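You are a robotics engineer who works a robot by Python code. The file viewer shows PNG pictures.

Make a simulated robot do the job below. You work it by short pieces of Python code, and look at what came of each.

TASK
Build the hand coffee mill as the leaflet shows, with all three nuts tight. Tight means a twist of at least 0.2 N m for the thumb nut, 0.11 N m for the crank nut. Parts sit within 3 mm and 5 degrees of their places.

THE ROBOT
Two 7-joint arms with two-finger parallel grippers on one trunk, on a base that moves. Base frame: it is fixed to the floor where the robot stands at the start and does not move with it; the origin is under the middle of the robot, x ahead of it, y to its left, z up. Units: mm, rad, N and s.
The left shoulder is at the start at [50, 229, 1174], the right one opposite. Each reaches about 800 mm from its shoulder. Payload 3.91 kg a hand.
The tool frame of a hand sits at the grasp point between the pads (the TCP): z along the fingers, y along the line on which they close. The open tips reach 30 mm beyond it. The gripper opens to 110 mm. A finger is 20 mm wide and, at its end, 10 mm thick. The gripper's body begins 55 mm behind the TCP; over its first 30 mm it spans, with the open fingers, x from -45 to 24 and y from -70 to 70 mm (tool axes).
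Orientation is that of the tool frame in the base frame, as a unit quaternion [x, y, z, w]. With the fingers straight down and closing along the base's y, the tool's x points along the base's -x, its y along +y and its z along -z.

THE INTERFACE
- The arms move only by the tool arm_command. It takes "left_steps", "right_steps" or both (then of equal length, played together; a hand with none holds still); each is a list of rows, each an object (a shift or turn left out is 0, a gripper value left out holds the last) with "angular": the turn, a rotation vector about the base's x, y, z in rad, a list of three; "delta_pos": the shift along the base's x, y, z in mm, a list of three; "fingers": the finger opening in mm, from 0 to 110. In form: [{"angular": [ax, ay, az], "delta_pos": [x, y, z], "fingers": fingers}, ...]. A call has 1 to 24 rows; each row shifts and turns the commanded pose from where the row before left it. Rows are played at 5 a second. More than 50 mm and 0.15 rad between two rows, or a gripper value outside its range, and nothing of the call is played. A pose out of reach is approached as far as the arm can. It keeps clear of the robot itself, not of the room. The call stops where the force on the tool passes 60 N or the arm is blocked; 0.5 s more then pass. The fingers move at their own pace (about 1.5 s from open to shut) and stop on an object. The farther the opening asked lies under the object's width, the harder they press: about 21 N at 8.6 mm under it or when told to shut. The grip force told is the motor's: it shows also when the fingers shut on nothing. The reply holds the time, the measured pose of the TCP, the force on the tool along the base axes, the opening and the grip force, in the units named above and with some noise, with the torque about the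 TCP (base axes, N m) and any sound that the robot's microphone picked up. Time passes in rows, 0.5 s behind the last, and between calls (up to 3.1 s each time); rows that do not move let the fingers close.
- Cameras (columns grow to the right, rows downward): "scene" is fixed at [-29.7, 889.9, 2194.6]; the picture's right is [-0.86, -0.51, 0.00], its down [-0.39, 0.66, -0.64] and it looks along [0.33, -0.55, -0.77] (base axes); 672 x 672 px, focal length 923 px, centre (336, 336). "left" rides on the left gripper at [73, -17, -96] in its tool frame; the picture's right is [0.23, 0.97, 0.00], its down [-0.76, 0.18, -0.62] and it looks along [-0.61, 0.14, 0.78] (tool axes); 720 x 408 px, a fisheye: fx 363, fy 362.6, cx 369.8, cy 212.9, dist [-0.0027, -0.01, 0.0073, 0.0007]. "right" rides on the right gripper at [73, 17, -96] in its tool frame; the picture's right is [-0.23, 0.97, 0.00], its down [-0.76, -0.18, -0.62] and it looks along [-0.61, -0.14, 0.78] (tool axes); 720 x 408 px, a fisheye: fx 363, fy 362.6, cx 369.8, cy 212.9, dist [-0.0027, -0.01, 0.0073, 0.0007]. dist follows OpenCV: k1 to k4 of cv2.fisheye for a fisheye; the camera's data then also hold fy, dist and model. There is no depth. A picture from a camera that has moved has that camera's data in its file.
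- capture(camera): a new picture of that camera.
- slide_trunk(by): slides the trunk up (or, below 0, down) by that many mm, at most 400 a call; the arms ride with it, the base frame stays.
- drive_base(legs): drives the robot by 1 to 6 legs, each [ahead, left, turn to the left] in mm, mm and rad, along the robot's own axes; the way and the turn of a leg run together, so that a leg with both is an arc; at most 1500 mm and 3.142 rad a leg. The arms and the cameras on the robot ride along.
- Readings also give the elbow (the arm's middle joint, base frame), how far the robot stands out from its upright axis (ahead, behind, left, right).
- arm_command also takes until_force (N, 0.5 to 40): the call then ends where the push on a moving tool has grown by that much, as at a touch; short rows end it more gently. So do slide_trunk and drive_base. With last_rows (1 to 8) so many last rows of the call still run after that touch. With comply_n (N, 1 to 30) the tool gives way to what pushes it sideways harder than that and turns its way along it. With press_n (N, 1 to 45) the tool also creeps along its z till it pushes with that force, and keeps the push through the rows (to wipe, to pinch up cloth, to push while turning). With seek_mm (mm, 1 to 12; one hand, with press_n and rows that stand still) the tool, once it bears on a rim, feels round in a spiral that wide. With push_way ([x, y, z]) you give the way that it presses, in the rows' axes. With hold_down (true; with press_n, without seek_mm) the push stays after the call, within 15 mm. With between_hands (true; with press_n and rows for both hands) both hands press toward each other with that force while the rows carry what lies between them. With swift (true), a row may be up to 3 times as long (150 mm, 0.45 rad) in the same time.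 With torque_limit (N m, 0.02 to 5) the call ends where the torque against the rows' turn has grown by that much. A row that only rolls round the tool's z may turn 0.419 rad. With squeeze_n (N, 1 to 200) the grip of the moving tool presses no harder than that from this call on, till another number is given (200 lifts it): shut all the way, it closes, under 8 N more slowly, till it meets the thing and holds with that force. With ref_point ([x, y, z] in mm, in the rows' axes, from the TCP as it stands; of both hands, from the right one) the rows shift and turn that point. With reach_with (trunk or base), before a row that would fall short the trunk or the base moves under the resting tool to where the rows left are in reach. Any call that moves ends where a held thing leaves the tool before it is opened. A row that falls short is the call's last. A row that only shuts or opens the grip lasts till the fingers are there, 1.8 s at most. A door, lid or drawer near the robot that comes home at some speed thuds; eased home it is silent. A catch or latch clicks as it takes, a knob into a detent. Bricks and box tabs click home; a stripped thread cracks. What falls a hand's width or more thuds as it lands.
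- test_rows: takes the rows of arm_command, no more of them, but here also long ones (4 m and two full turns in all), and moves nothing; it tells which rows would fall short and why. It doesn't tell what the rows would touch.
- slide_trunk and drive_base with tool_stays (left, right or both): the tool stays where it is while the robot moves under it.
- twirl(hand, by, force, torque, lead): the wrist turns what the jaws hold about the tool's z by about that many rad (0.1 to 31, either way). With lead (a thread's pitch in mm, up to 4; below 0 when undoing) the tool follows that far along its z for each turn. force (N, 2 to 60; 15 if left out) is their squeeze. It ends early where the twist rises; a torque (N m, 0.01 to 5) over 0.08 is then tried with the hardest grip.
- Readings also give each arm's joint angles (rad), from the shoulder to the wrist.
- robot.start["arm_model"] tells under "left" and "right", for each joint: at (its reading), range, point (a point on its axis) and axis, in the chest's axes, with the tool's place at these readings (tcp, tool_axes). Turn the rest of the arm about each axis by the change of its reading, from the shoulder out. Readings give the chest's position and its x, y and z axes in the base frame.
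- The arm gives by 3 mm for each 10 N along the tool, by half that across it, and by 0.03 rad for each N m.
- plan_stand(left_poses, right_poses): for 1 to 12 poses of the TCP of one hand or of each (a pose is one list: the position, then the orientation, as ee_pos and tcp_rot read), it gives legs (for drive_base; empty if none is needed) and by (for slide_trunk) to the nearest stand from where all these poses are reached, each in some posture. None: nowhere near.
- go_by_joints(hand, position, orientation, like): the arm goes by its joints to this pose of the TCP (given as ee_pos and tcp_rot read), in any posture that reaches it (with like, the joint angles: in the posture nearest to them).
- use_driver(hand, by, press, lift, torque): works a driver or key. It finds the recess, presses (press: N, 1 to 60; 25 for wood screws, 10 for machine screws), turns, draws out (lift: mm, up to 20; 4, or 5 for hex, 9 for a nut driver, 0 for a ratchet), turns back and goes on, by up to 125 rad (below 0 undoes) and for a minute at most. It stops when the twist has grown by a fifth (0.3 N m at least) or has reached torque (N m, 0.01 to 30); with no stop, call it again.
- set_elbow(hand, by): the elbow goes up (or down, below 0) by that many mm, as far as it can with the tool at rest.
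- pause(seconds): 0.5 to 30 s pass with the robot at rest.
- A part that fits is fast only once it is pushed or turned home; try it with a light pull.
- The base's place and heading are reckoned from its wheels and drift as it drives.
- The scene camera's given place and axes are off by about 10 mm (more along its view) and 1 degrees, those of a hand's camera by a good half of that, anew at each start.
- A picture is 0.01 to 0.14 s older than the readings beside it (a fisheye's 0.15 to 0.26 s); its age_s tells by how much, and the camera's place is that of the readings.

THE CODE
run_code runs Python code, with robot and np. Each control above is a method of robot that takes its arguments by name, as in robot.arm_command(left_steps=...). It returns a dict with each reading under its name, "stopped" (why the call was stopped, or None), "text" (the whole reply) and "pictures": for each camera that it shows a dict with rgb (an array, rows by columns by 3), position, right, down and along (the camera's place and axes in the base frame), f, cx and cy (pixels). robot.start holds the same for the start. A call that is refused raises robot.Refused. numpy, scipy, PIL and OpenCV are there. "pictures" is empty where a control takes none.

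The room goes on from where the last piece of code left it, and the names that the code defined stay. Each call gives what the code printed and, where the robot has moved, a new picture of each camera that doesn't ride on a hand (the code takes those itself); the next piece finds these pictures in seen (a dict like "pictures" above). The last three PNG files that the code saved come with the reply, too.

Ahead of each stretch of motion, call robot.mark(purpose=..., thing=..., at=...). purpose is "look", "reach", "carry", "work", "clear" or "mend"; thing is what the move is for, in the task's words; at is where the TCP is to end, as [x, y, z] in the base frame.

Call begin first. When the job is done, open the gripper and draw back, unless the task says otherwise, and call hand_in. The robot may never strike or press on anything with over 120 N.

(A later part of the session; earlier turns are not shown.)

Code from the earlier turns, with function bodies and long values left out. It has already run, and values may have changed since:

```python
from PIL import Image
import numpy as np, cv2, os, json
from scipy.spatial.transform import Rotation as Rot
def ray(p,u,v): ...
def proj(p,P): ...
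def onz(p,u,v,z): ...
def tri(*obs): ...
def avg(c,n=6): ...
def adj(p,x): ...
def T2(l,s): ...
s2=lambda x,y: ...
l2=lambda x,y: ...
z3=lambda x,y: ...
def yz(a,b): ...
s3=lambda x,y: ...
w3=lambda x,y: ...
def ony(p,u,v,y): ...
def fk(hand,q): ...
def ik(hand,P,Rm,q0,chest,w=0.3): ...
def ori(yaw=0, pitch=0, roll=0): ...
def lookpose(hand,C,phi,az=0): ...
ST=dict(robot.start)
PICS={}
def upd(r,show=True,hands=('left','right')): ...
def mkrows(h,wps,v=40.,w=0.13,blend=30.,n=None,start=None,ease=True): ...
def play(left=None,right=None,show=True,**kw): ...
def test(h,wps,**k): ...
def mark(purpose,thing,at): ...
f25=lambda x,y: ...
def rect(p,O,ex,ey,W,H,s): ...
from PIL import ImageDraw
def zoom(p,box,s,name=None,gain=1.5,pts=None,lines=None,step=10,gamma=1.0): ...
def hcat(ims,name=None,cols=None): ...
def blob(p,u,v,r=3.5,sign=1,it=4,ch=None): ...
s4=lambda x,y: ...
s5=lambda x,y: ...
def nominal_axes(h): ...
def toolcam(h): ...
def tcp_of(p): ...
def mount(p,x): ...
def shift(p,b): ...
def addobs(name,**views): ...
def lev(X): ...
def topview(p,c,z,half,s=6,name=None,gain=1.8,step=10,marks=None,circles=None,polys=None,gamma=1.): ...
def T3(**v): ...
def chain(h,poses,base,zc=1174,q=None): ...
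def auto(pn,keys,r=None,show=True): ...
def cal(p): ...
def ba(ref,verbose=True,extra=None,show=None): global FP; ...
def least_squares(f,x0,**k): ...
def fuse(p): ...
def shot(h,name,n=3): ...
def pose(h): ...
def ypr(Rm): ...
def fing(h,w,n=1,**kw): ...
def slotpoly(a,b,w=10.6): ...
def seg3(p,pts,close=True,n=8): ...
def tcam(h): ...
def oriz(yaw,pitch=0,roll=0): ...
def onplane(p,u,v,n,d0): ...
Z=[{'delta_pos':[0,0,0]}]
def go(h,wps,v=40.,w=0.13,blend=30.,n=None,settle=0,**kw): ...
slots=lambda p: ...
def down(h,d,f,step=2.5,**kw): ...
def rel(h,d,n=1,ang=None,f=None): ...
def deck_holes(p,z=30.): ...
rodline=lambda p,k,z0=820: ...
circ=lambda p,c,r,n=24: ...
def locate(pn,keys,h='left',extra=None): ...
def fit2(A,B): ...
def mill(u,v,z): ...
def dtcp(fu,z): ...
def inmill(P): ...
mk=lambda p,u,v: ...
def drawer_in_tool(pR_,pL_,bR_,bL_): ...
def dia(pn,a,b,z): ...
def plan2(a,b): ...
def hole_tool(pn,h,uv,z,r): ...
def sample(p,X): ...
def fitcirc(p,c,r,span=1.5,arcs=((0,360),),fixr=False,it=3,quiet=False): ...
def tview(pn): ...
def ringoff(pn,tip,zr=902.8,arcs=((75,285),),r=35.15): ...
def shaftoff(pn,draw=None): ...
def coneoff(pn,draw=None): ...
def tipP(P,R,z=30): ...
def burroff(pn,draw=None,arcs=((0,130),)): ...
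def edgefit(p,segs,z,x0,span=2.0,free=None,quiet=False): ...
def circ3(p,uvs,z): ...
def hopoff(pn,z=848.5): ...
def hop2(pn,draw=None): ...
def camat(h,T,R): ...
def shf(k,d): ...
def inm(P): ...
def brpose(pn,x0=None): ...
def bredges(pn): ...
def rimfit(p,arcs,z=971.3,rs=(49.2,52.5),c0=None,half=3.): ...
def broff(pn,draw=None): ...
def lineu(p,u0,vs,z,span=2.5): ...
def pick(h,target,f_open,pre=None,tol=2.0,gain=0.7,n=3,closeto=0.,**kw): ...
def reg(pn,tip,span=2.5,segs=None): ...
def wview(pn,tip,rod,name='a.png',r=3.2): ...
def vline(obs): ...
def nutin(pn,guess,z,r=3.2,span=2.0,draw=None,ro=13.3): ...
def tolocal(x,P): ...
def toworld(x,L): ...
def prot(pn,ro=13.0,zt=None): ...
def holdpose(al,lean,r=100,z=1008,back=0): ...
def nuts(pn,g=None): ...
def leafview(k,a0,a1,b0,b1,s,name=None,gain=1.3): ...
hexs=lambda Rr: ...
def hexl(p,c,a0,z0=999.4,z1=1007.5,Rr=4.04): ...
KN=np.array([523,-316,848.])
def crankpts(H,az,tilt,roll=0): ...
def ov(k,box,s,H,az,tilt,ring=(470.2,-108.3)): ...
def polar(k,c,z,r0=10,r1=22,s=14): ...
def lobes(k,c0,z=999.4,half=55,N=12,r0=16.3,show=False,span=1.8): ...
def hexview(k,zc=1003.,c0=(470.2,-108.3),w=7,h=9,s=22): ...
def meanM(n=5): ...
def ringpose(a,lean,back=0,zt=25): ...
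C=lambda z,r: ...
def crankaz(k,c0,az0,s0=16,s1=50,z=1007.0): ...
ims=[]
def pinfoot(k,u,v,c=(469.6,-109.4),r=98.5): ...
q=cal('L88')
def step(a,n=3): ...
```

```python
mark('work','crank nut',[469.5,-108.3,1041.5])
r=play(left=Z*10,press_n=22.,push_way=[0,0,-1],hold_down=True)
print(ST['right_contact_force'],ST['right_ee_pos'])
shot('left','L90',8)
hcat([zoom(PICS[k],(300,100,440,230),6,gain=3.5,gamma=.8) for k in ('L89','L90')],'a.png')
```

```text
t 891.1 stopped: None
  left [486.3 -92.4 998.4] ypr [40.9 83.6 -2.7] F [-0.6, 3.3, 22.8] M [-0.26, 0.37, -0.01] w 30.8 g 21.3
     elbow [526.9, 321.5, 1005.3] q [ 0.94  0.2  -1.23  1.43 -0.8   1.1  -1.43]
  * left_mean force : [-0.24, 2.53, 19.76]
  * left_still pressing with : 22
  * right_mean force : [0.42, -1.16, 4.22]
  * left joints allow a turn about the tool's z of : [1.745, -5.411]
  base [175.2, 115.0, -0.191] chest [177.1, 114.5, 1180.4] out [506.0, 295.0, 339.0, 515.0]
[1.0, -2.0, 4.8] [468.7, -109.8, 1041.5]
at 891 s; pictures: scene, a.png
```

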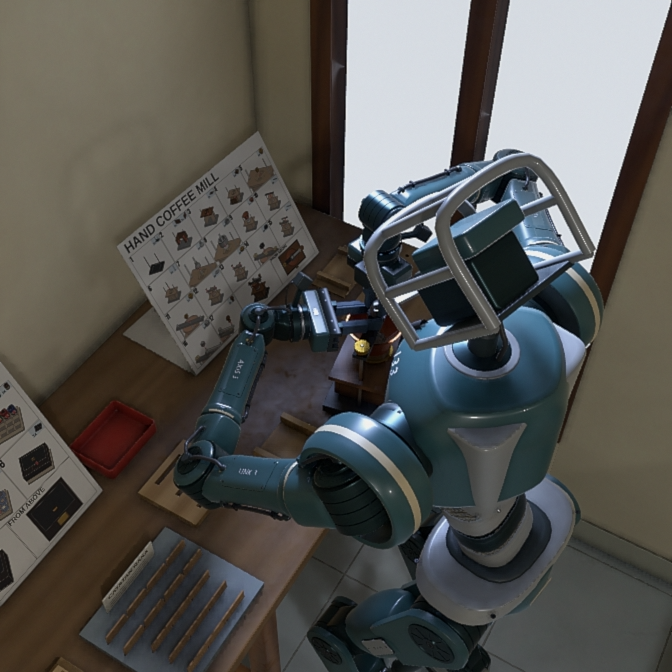

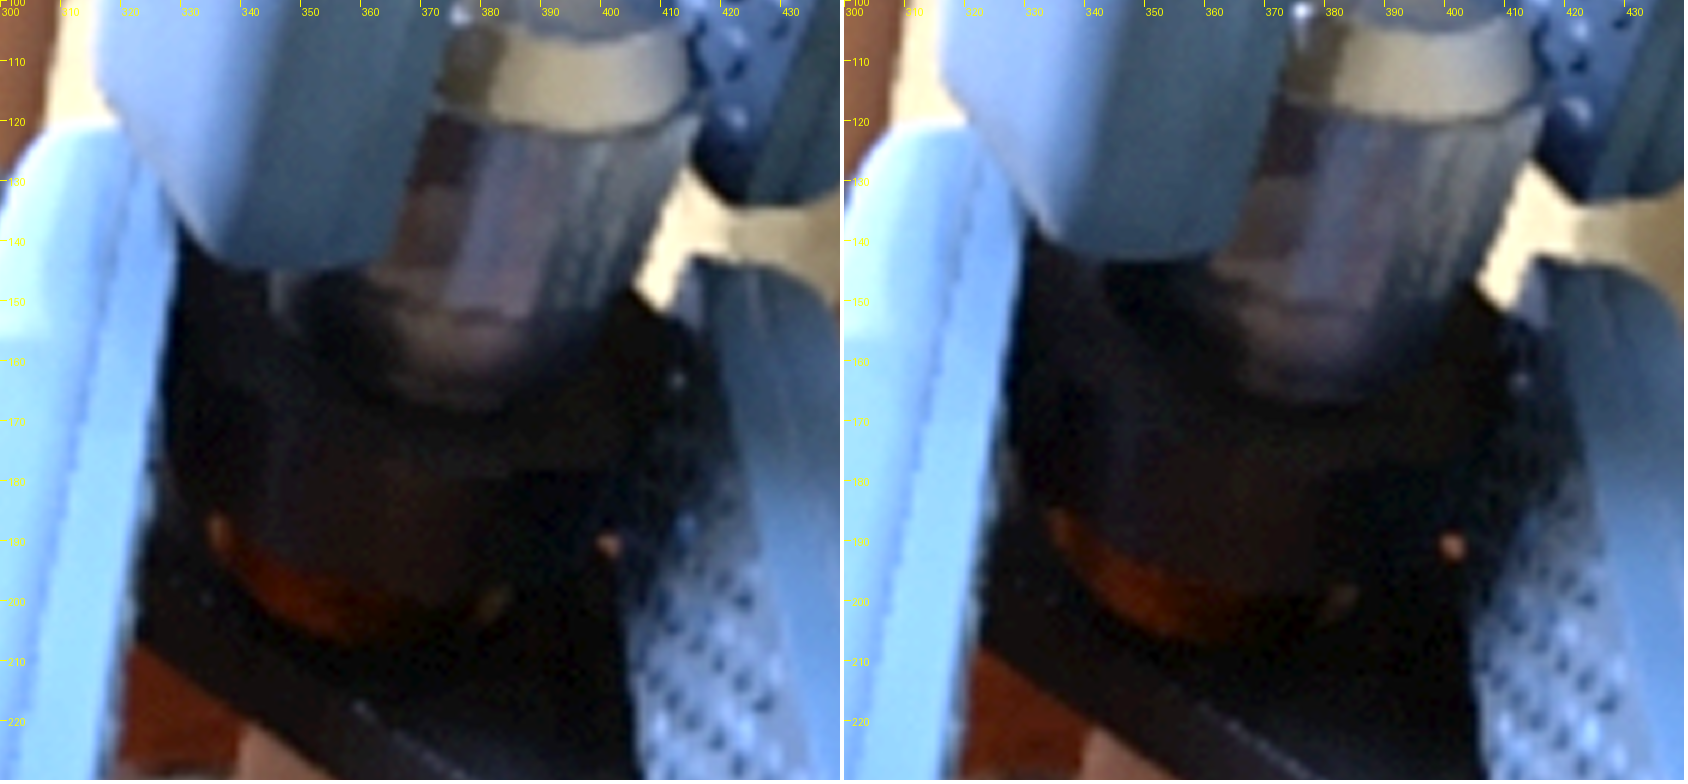

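```python
shot('right','R162',8)
ms=[]
for i in range(6):
    ms.append(step(-0.03))
    if np.mean(ms[-2:])>0.21: break
meanM(3)
shot('right','R163',8);shot('left','L91',8)
hcat([zoom(PICS[k],(335,35,420,180),6,gain=2.2,step=10) for k in ('R162','R163')],'a.png')
print(crankaz('R162',[469.3,-109.5],-113),crankaz('R163',[469.3,-109.5],-118))
```

```text
yaw 72.2 Mz 0.14 left Mz -0.1 Fz R/L 4.0 21.7 z 1041.5 998.4 w 22.6 30.8 None None
yaw 70.5 Mz 0.13 left Mz -0.08 Fz R/L 4.9 21.9 z 1041.4 998.3 w 22.6 30.8 None None
yaw 68.8 Mz 0.13 left Mz -0.13 Fz R/L 3.2 22.0 z 1041.4 998.3 w 22.6 30.8 None None
yaw 66.8 Mz 0.15 left Mz -0.12 Fz R/L 3.9 21.3 z 1041.4 998.3 w 22.6 30.8 None None
yaw 65.3 Mz 0.11 left Mz -0.1 Fz R/L 4.2 21.3 z 1041.4 998.2 w 22.6 30.8 None None
yaw 63.8 Mz 0.11 left Mz -0.12 Fz R/L 4.2 21.5 z 1041.4 998.2 w 22.6 30.8 None None
Mz [0.04 0.05 0.06] mean [-0.14 -0.    0.05] F [-0.14 -2.38  4.16] | left M [-0.33  0.41 -0.12] F [ 0.06  2.68 21.21]
-114.1 -122.0
at 898 s; pictures: scene, a.png
```

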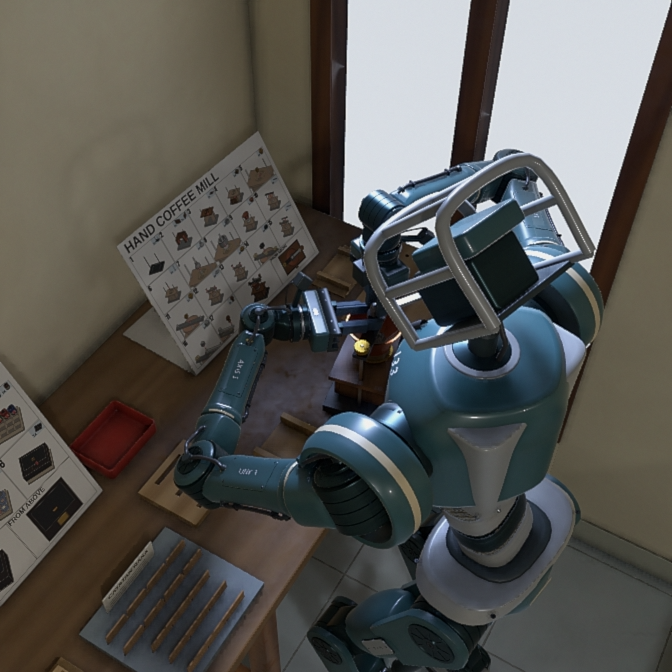

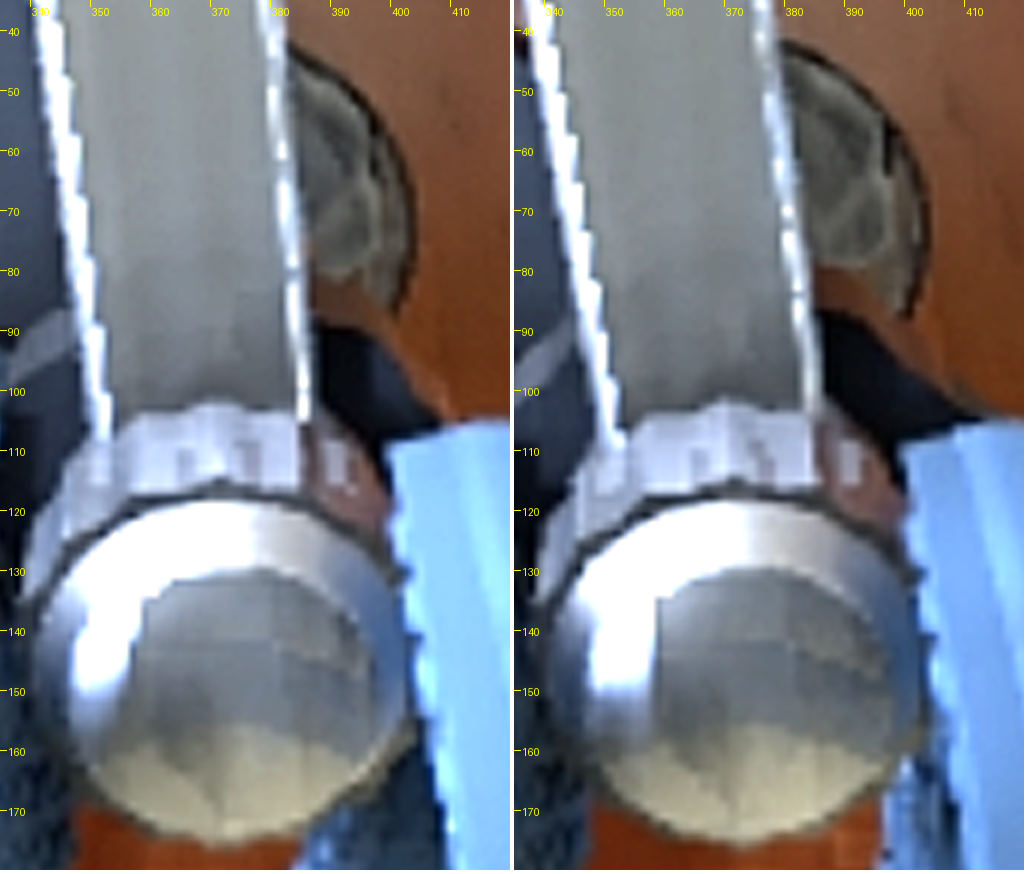

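```python
r=play(left=Z*5,press_n=30.,push_way=[0,0,-1],hold_down=True)
shot('right','R164',8)
r=play(right=rel('right',[0,0,-0.8],4,ang=[0,0,np.radians(-22)]),torque_limit=0.20)
print(ST['left_contact_force'],ST['left_moment'],ST['left_ee_pos'],ST['left_grip_width'])
shot('right','R165',8);shot('left','L92',8)
hcat([zoom(PICS[k],(335,35,420,180),6,gain=2.2,step=10) for k in ('R164','R165')],'a.png')
print(crankaz('R164',[469.3,-109.5],-122))
```

```text
t 899.0 stopped: None
  left [487.4 -91.1 995.8] ypr [38.3 84.  -5.3] F [-0.2, 3.3, 27.1] M [-0.42, 0.46, -0.05] w 31.1 g 21.0
     elbow [524.4, 318.3, 1003.4] q [ 0.93  0.19 -1.23  1.42 -0.8   1.11 -1.44]
  * left_mean force : [-0.22, 3.21, 26.53]
  * left_still pressing with : 30
  * right_mean force : [0.13, -2.96, 4.0]
  * left joints allow a turn about the tool's z of : [1.745, -5.411]
  base [175.2, 115.0, -0.191] chest [176.8, 114.6, 1180.4] out [506.0, 295.0, 338.0, 515.0]
t 900.0 stopped: stopped in row 3 (right hand): the torque grew by the amount asked; the commanded pose is now the measured one
  right [ 468.8 -109.9 1041.4] ypr [57.1 -0.1  0.1] F [0.2, -0.4, 1.2] M [0.01, -0.03, -0.07] w 22.6 g 21.3
     elbow [350.4, -380.2, 1167.6] q [ 1.47  0.85 -1.27  2.27  1.67 -1.78  0.24]
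  * left_still pressing with : 30
  * right joints allow a turn about the tool's z of : [2.793, -3.142]
  * stopped in row 3 (right hand) : the torque grew by the amount asked; the commanded pose is now the measured one
  base [175.2, 115.0, -0.191] chest [177.0, 114.5, 1180.3] out [505.0, 295.0, 338.0, 515.0]
[-0.2, 1.3, 27.2] [-0.4, 0.44, 0.04] [486.2, -92.2, 992.5] 30.6
-122.6
at 900 s; pictures: scene, a.png
```

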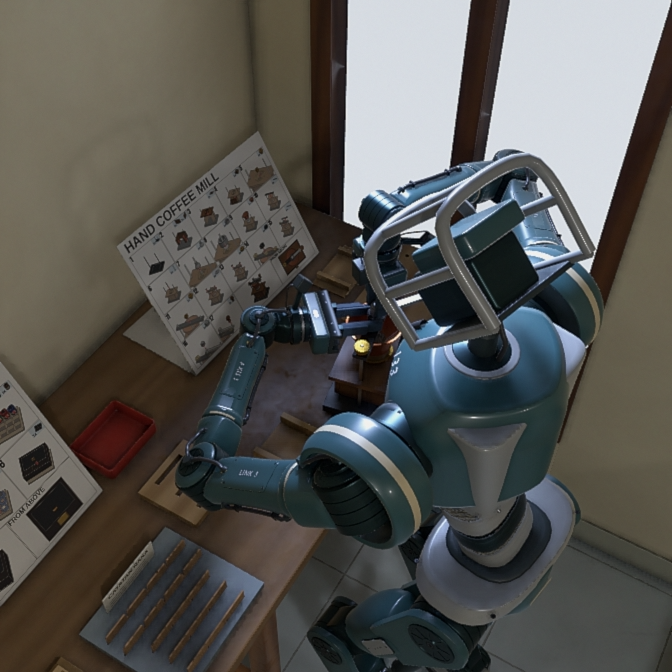

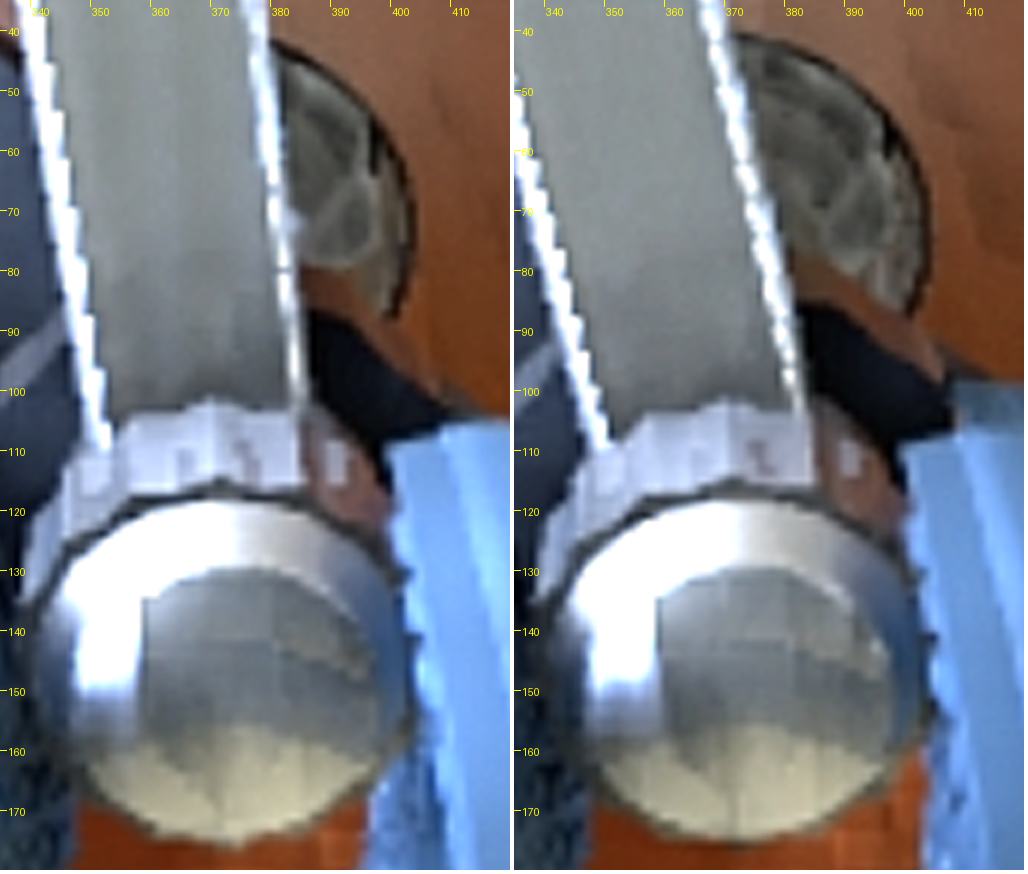

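```python
mark('clear','black ring',[490,-89,999])
r=play(left=Z*8,press_n=1.,push_way=[0,0,-1])
shot('right','R166',14);shot('left','L93',8)
print(PICS['R166']['T'],ypr(PICS['R166']['R']),crankaz('R166',[469.3,-109.5],-123),PICS['L93']['T'],ypr(PICS['L93']['R']))
zoom(PICS['R166'],(250,0,500,240),4.5,gain=2,name='a.png');zoom(PICS['L93'],(250,0,470,240),4.5,gain=3,gamma=.8,name='b.png')
```

```text
t 901.7 stopped: None
  left [486.3 -92.6 995.1] ypr [43.2 82.4 -0.5] F [0.4, -1.4, 1.5] M [-0.14, 0.17, 0.07] w 30.6 g 21.0
     elbow [527.0, 323.3, 1011.4] q [ 0.95  0.2  -1.24  1.44 -0.82  1.1  -1.41]
  * left_mean force : [0.24, -0.86, 4.81]
  * right_mean force : [-1.5, 1.06, 2.33]
  * left joints allow a turn about the tool's z of : [1.745, -5.411]
  base [175.2, 115.0, -0.191] chest [176.6, 112.6, 1181.1] out [506.0, 295.0, 339.0, 515.0]
[ 469.3  -109.77 1042.37] [57.2  -0.14  0.35] -126.0 [486.88 -92.73 994.75] [43.32 82.4  -0.52]
at 902 s; pictures: scene, a.png, b.png
```

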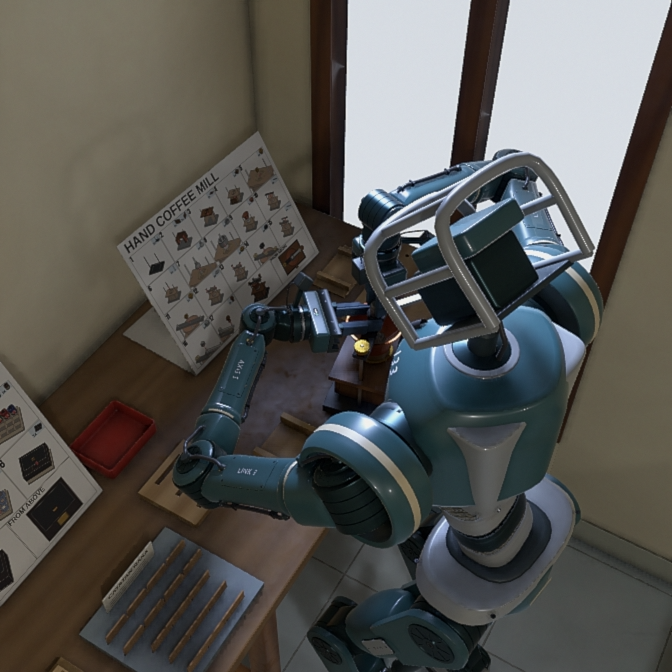

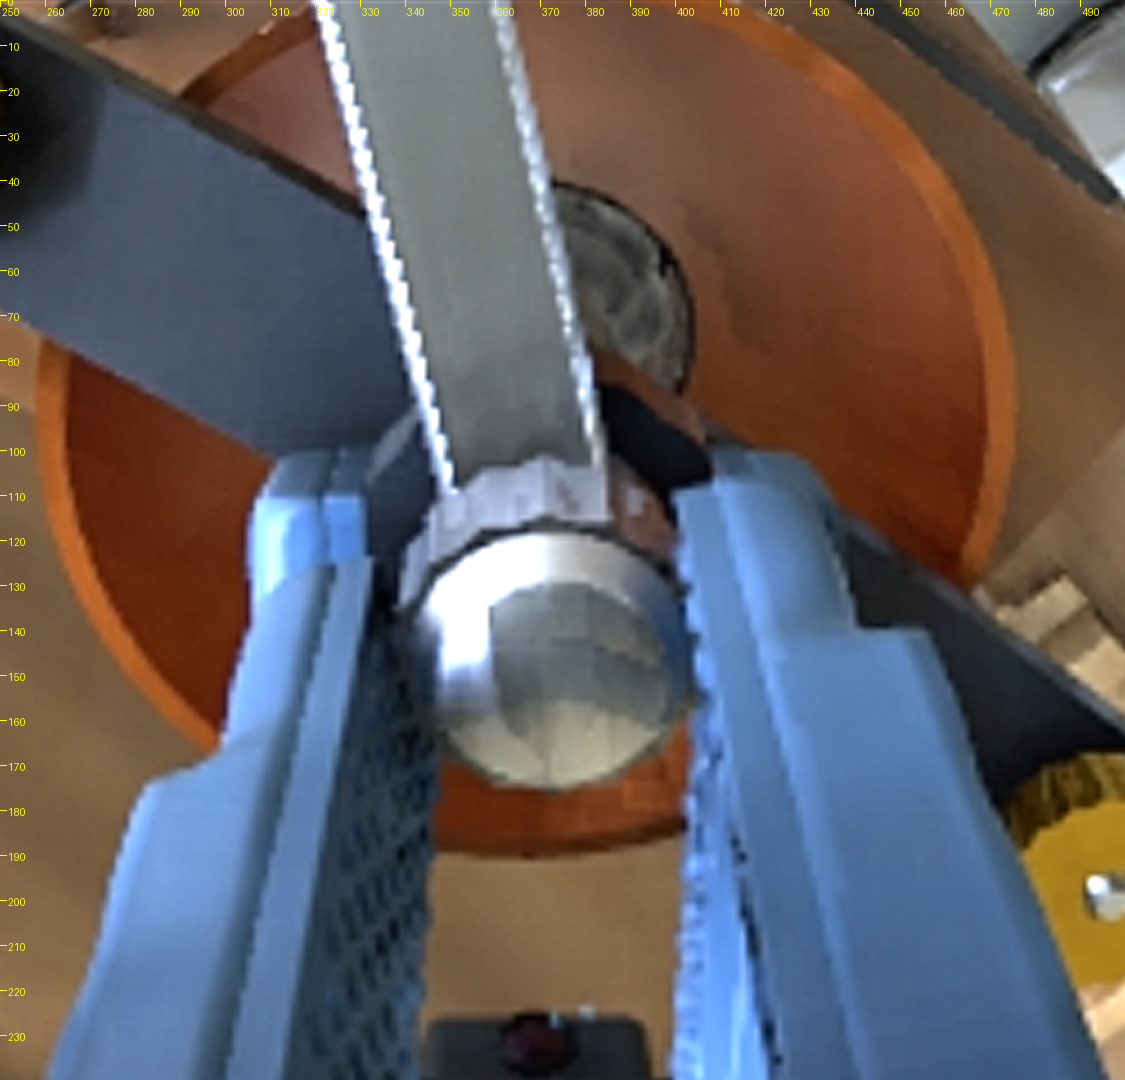

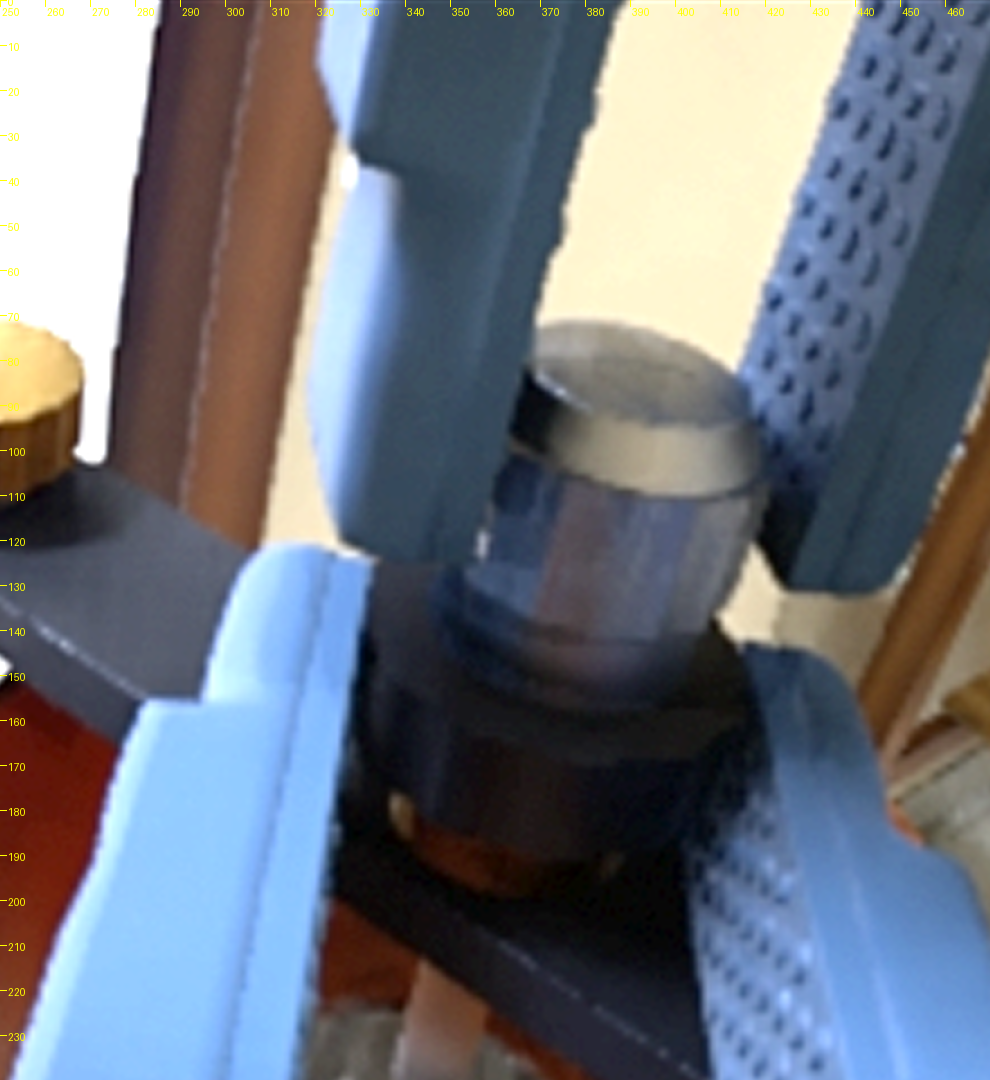

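```python
def conepolar(k,z=922.,r0=11,r1=21,s=14,lo=-20,hi=130):
    p=cal(k);yw=ypr(p['R'])[0]
    c=np.array([470.1,-108.8]);rr=np.arange(r1,r0,-1/s)
    th=np.radians(yw+180-np.arange(lo,hi,1/6.))   # from the camera side round to the picture's right
    X=np.stack([c[0]+np.outer(rr,np.cos(th)),c[1]+np.outer(rr,np.sin(th)),np.full((len(rr),len(th)),z)],-1)
    uv=proj(p,X).astype(np.float32);a=cv2.remap(p['rgb'],uv[...,0],uv[...,1],cv2.INTER_CUBIC)
    im=Image.fromarray(np.clip(a*2.8,0,255).astype(np.uint8));d=ImageDraw.Draw(im)
    for t in range(lo,hi,10): d.line([((t-lo)*6,0),((t-lo)*6,8)],fill='yellow');d.text(((t-lo)*6+2,8),str(t),fill='yellow')
    return im,d
refs={'R144':0.9,'R145':1.4,'R152':3.0,'R150':5.9,'R149':10.6,'R138':12.2,'R139':14.0,'R132':16.1,'R137':17.7,'R134':28.2,'R131':30.2,'R159':None,'R163':None,'R166':None}
ims=[]
for k,v in refs.items():
    im,d=conepolar(k);d.text((2,30),'%s psi %s'%(k,v),fill='lime');ims.append(im)
hcat(ims[:7]+ims[7:],'a.png',cols=2)
```

```text
at 902 s; pictures: a.png
```

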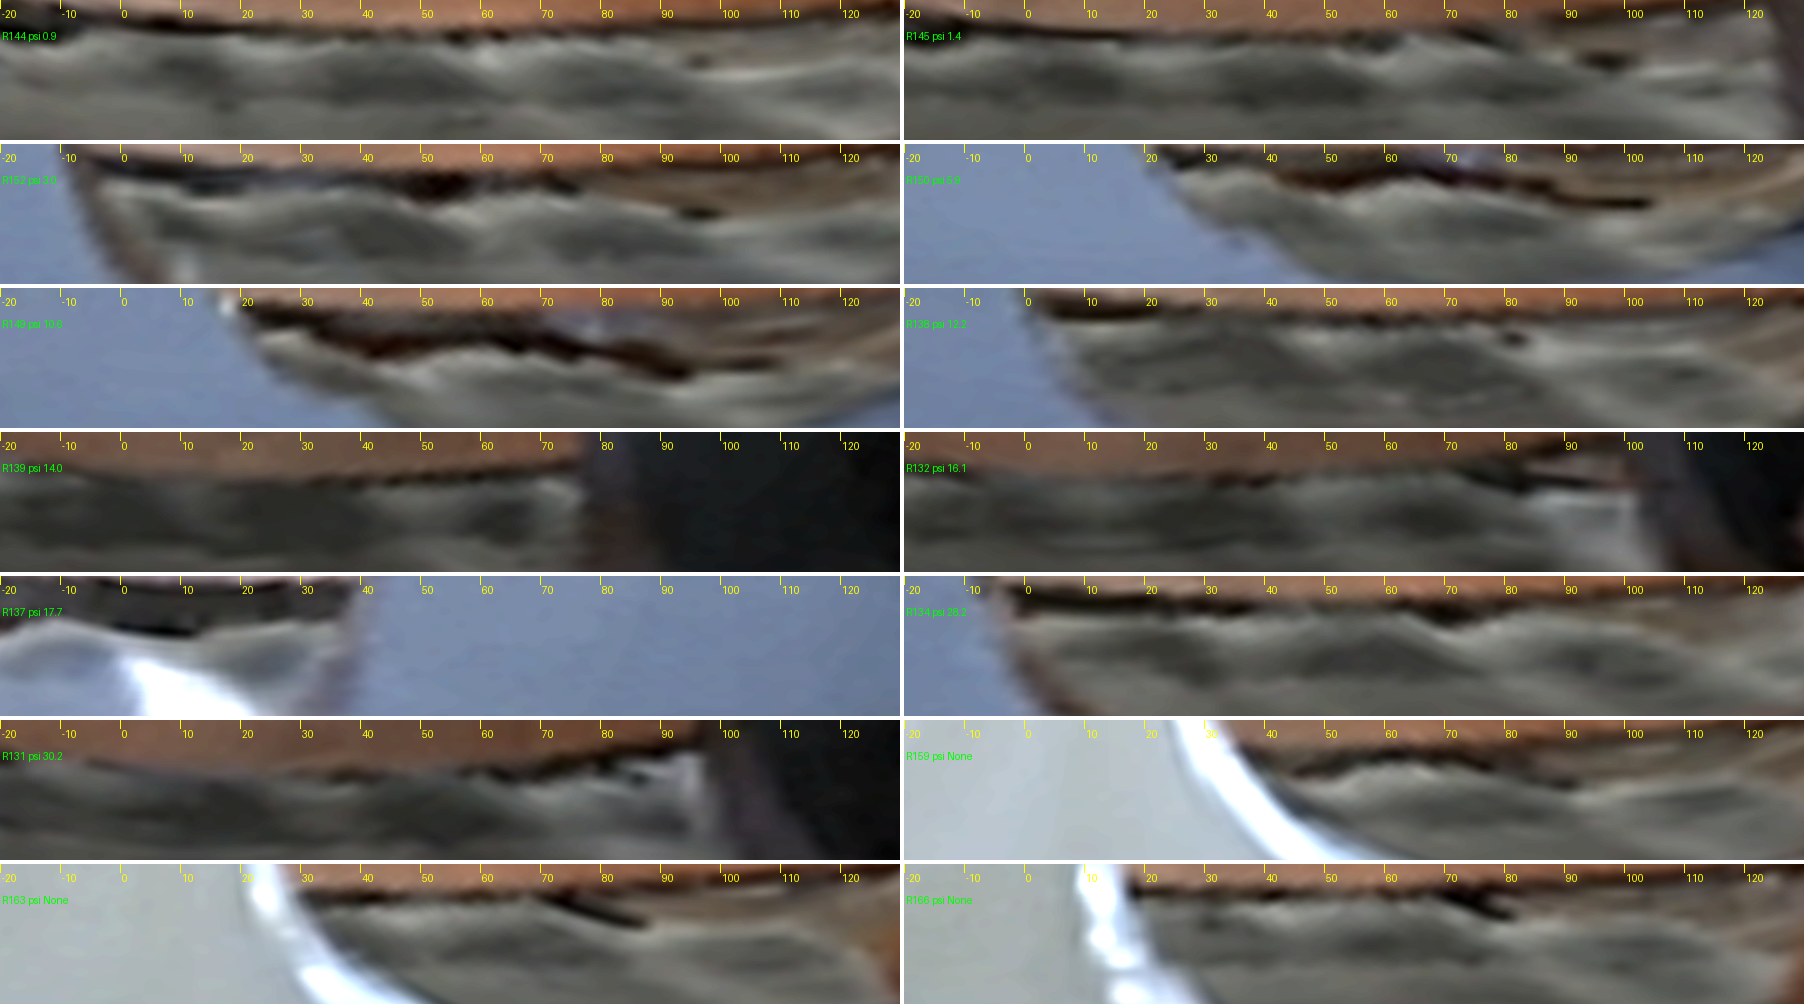

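```python
mark('work','crank',[469.6,-109,1042])
r=play(left=[{'fingers':48.},{'delta_pos':[0,0,2.5]},{'delta_pos':[0,0,2.0]}]+Z,show=False)
w=np.r_[0.4,0.8,np.ones(5),0.8,0.4];w=w/w.sum()
r=play(right=[{'delta_pos':[0.5*x,0.6*x,0.3*x],'angular':[0,0,np.radians(46)*x]} for x in w]+Z*2)
shot('right','R167',10);shot('left','L94',8)
print(PICS['R167']['T'],ypr(PICS['R167']['R']),crankaz('R167',[469.8,-109.3],-81),PICS['L94']['T'],ST['left_contact_force'])
zoom(PICS['R167'],(250,0,500,240),4.5,gain=2,name='a.png')
```

```text
t 905.2 stopped: None
  right [ 471.3 -109.5 1042.7] ypr [103.2  -0.2   0.3] F [-1.5, 0.5, 3.3] M [-0.03, 0.08, -0.03] w 22.6 g 20.8
     elbow [359.7, -380.2, 1161.6] q [ 1.44  0.84 -1.23  2.27  1.67 -1.81 -0.57]
  * left_mean force : [1.09, -0.04, -0.53]
  * right_mean force : [-1.3, 0.32, 2.64]
  * right joints allow a turn about the tool's z of : [3.491, -2.443]
  base [175.2, 115.0, -0.191] chest [176.7, 112.7, 1181.1] out [506.0, 295.0, 340.0, 513.0]
[ 471.08 -109.86 1042.63] [103.24  -0.24   0.32] -80.3 [487.68 -92.37 998.76] [1.4, 0.7, 0.1]
at 905 s; pictures: scene, a.png
```

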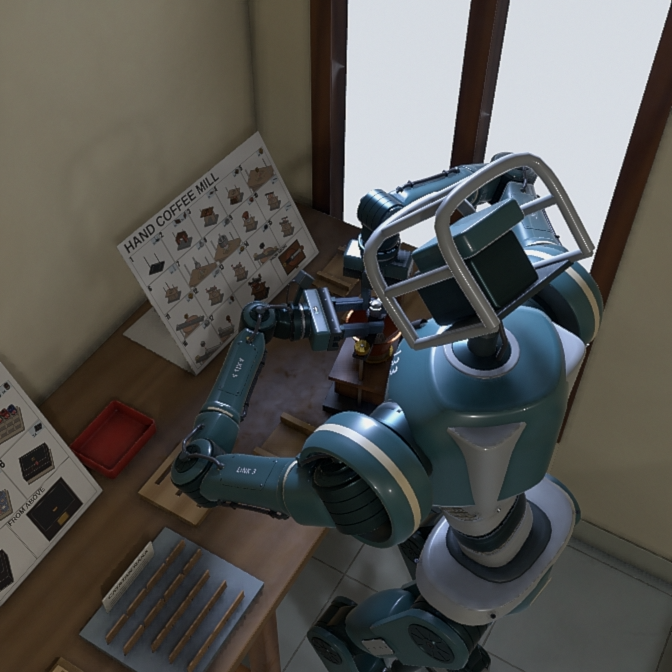

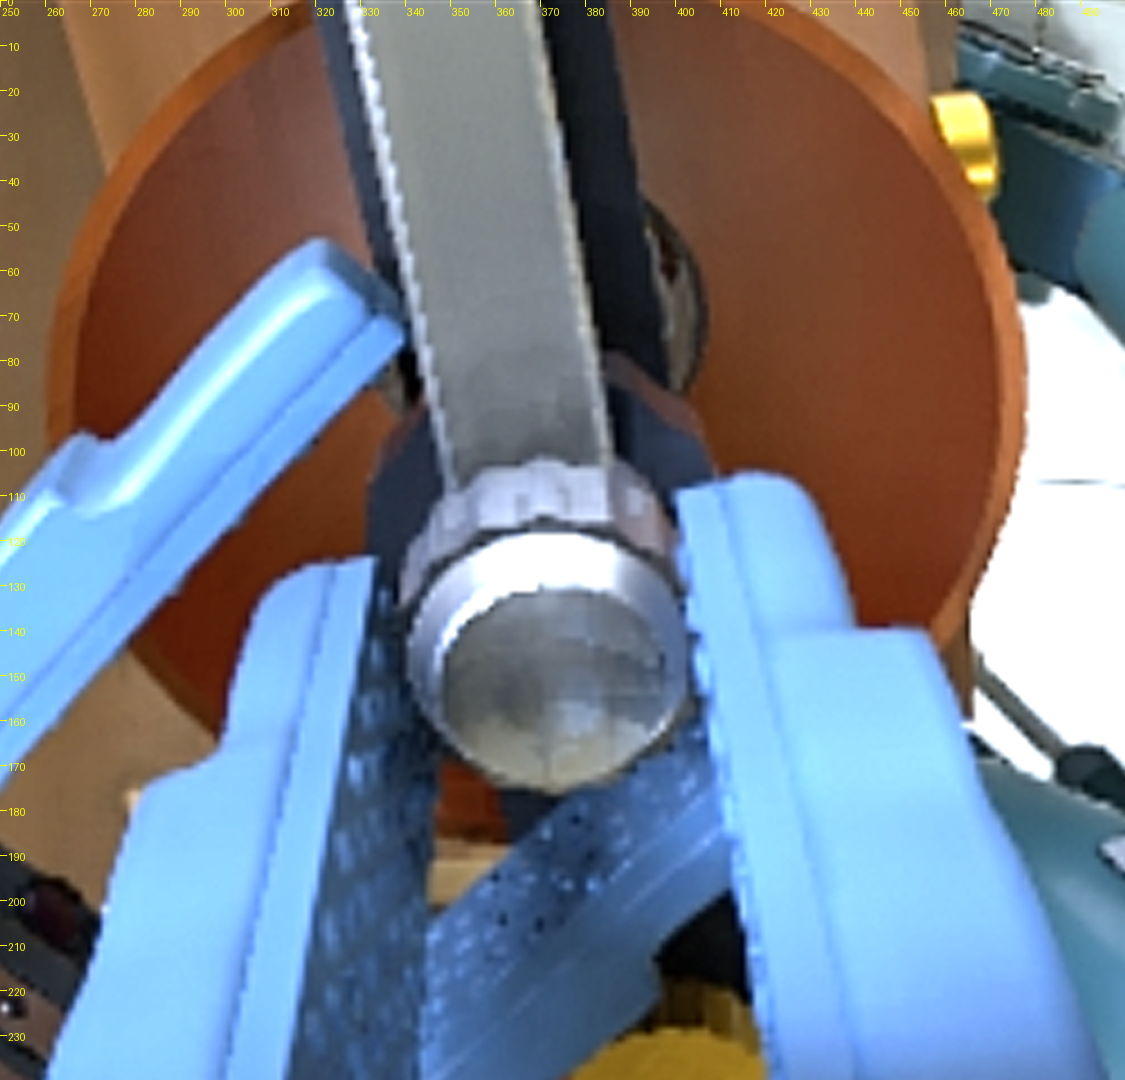

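```python
r=play(right=rel('right',[-0.5,0.3,0.3],4,ang=[0,0,np.radians(8.7)])+Z*2,torque_limit=0.12)
shot('right','R168',12);shot('left','L95',8)
p=cal('R168');print(p['T'],ypr(p['R']),crankaz('R168',[470.3,-109.3],-80),crankaz('R168',[470.3,-109.3],-80,z=1006),ST['left_contact_force'])
zoom(PICS['R168'],(250,0,500,240),4.5,gain=2,name='a.png')
q=cal('L95');zoom(q,(170,0,440,220),4.5,gain=2,gamma=.85,name='b.png')
```

```text
t 906.5 stopped: None
  right [ 468.4 -108.  1042.6] ypr [111.8  -0.1   0.5] F [-0.4, 0.1, 2.5] M [-0.03, -0.02, 0.0] w 22.6 g 21.1
     elbow [356.3, -375.6, 1157.7] q [ 1.44  0.83 -1.23  2.27  1.67 -1.82 -0.71]
  * left_mean force : [0.61, 0.13, 0.41]
  * right_mean force : [-0.72, -0.55, 2.79]
  * right joints allow a turn about the tool's z of : [3.665, -2.269]
  base [175.2, 115.0, -0.191] chest [176.8, 112.5, 1181.1] out [506.0, 295.0, 340.0, 513.0]
[ 469.49 -108.64 1041.98] [111.7   -0.11   0.41] -79.5 -79.8 [0.5, 0.1, 0.0]
at 907 s; pictures: scene, a.png, b.png
```

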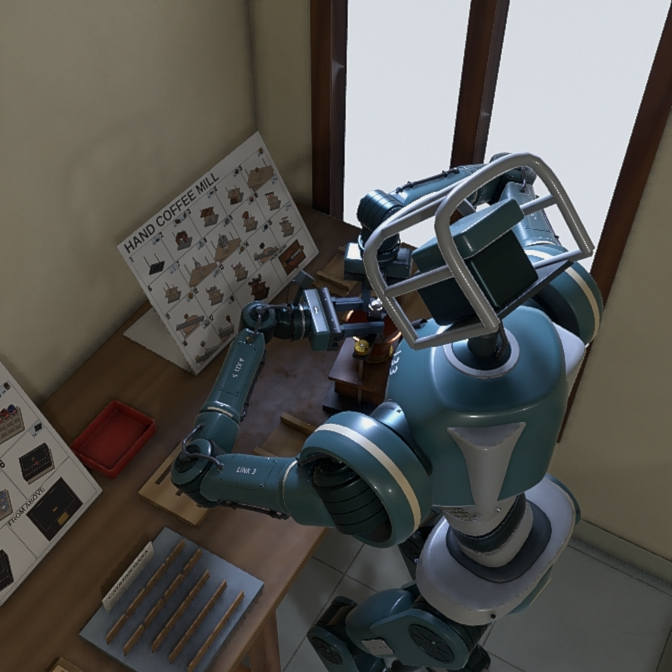

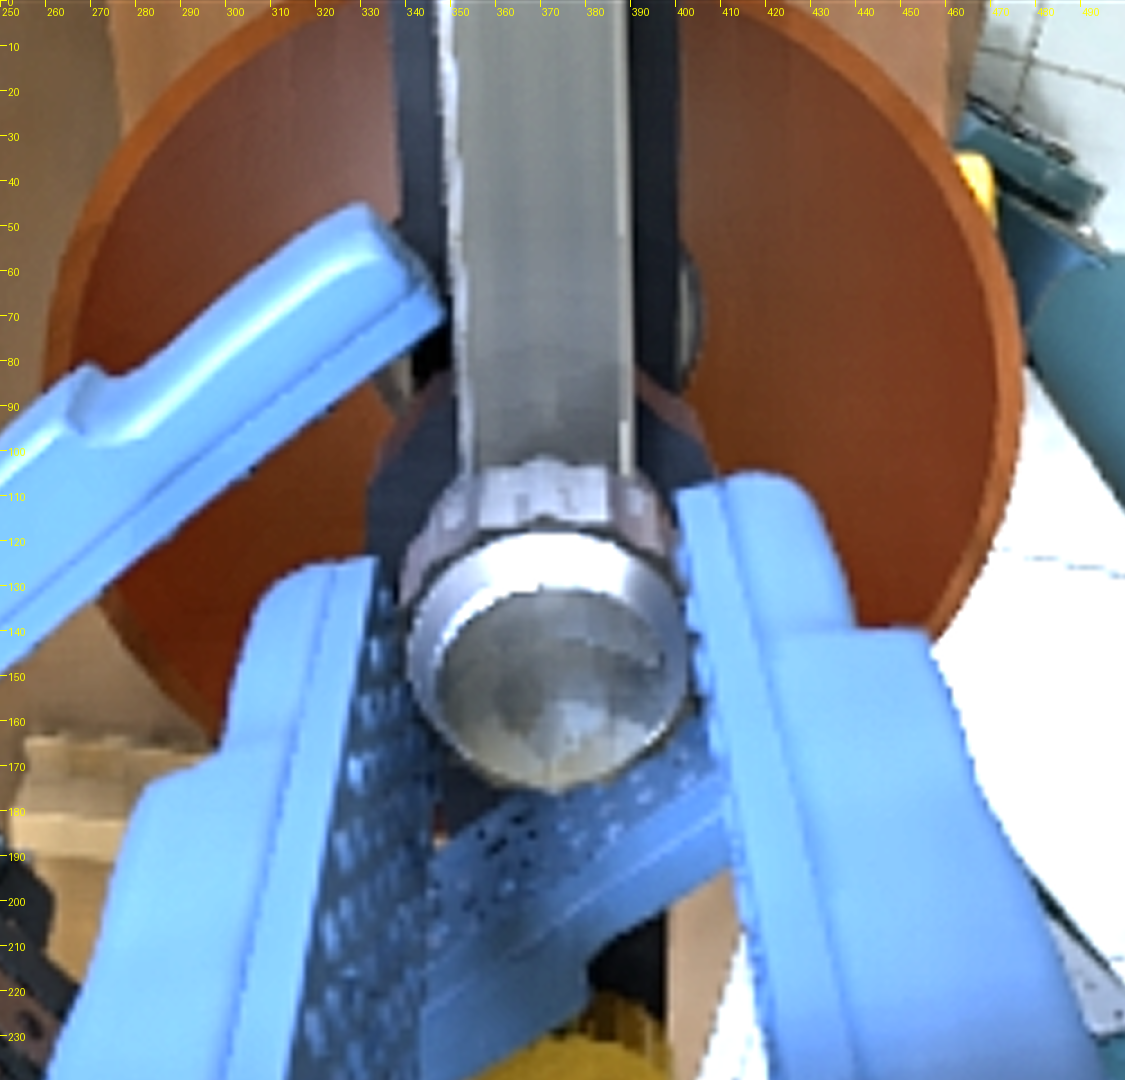

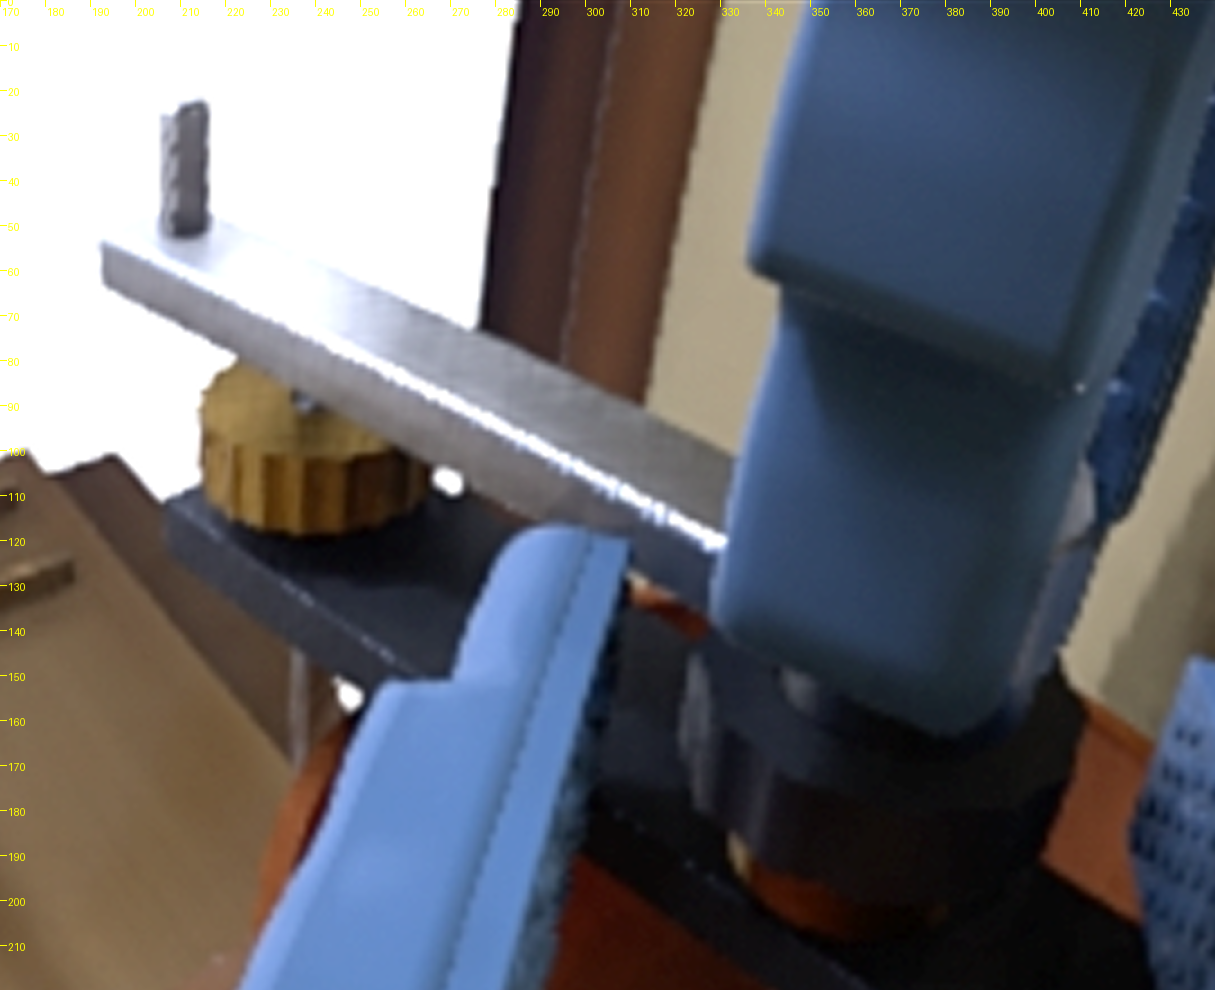

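```python
mark('clear','crank nut',[469.5,-108.6,1085])
r=play(right=[{'delta_pos':[0,0,0.8]},{'fingers':34.}],show=False)
mark('reach','knob',[523,-316,865])
T0,R0=pose('right');TL,RL0=pose('left')
rr=mkrows('right',[(T0+[0,0,45],R0,34),([515,-290,1085],ori(25),42),([522,-316,970],ori(10),42),([522,-316,900],ori(10),42)],v=34,w=0.13,blend=35)
P1=tipP(TL,RL0,45)+[0,0,4];ll=mkrows('left',[(P1,RL0),(P1+[40,15,12],ori(48,-92))],v=16,w=0.05,blend=15)
print(len(rr),len(ll));n=max(len(rr),len(ll))
t=robot.test_rows(right_steps=rr+Z*(n-len(rr)),left_steps=ll+Z*(n-len(ll)))['text'];print(t)
if 'every row' in t:
    r=play(right=rr+Z*2,left=ll)
    shot('right','R169',8);shot('left','L96',12)
    hcat([Image.fromarray(PICS['R169']['rgb']),Image.fromarray(PICS['L96']['rgb'])],'a.png')
    p=cal('R169');g=proj(p,KN);zoom(p,(g[0]-55,g[1]-60,g[0]+55,g[1]+45),8,gain=1.8,name='b.png',pts=[g])
    zoom(cal('L96'),(220,30,440,190),6,gain=2.2,gamma=.85,name='c.png')
```

```text
20 8
every row is in reach
t 911.7 stopped: None
  left [ 560.4  -47.3 1019.1] ypr [-140.9   87.8  171.1] F [0.0, -0.1, 0.2] M [-0.02, 0.0, -0.01] w 47.7 g 0.0
     elbow [525.6, 349.8, 999.9] q [ 0.93  0.28 -1.08  1.33 -0.66  1.25 -1.49]
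  right [ 522.6 -317.   903.2] ypr [10.3  0.1 -0.2] F [0.0, 0.1, 0.1] M [0.0, -0.02, 0.01] w 42.4 g 0.0
     elbow [247.0, -424.5, 1149.7] q [ 1.36  1.22 -1.58  1.84  1.44 -1.4   0.26]
  * left_mean force : [-0.23, 0.24, -0.07]
  * right_mean force : [-0.15, 0.03, -0.17]
  * left joints allow a turn about the tool's z of : [1.745, -5.411]
  * right joints allow a turn about the tool's z of : [2.618, -3.142]
  base [175.2, 115.0, -0.191] chest [175.8, 112.9, 1175.1] out [552.0, 295.0, 370.0, 575.0]
at 912 s; pictures: scene, a.png, b.png, c.png
```

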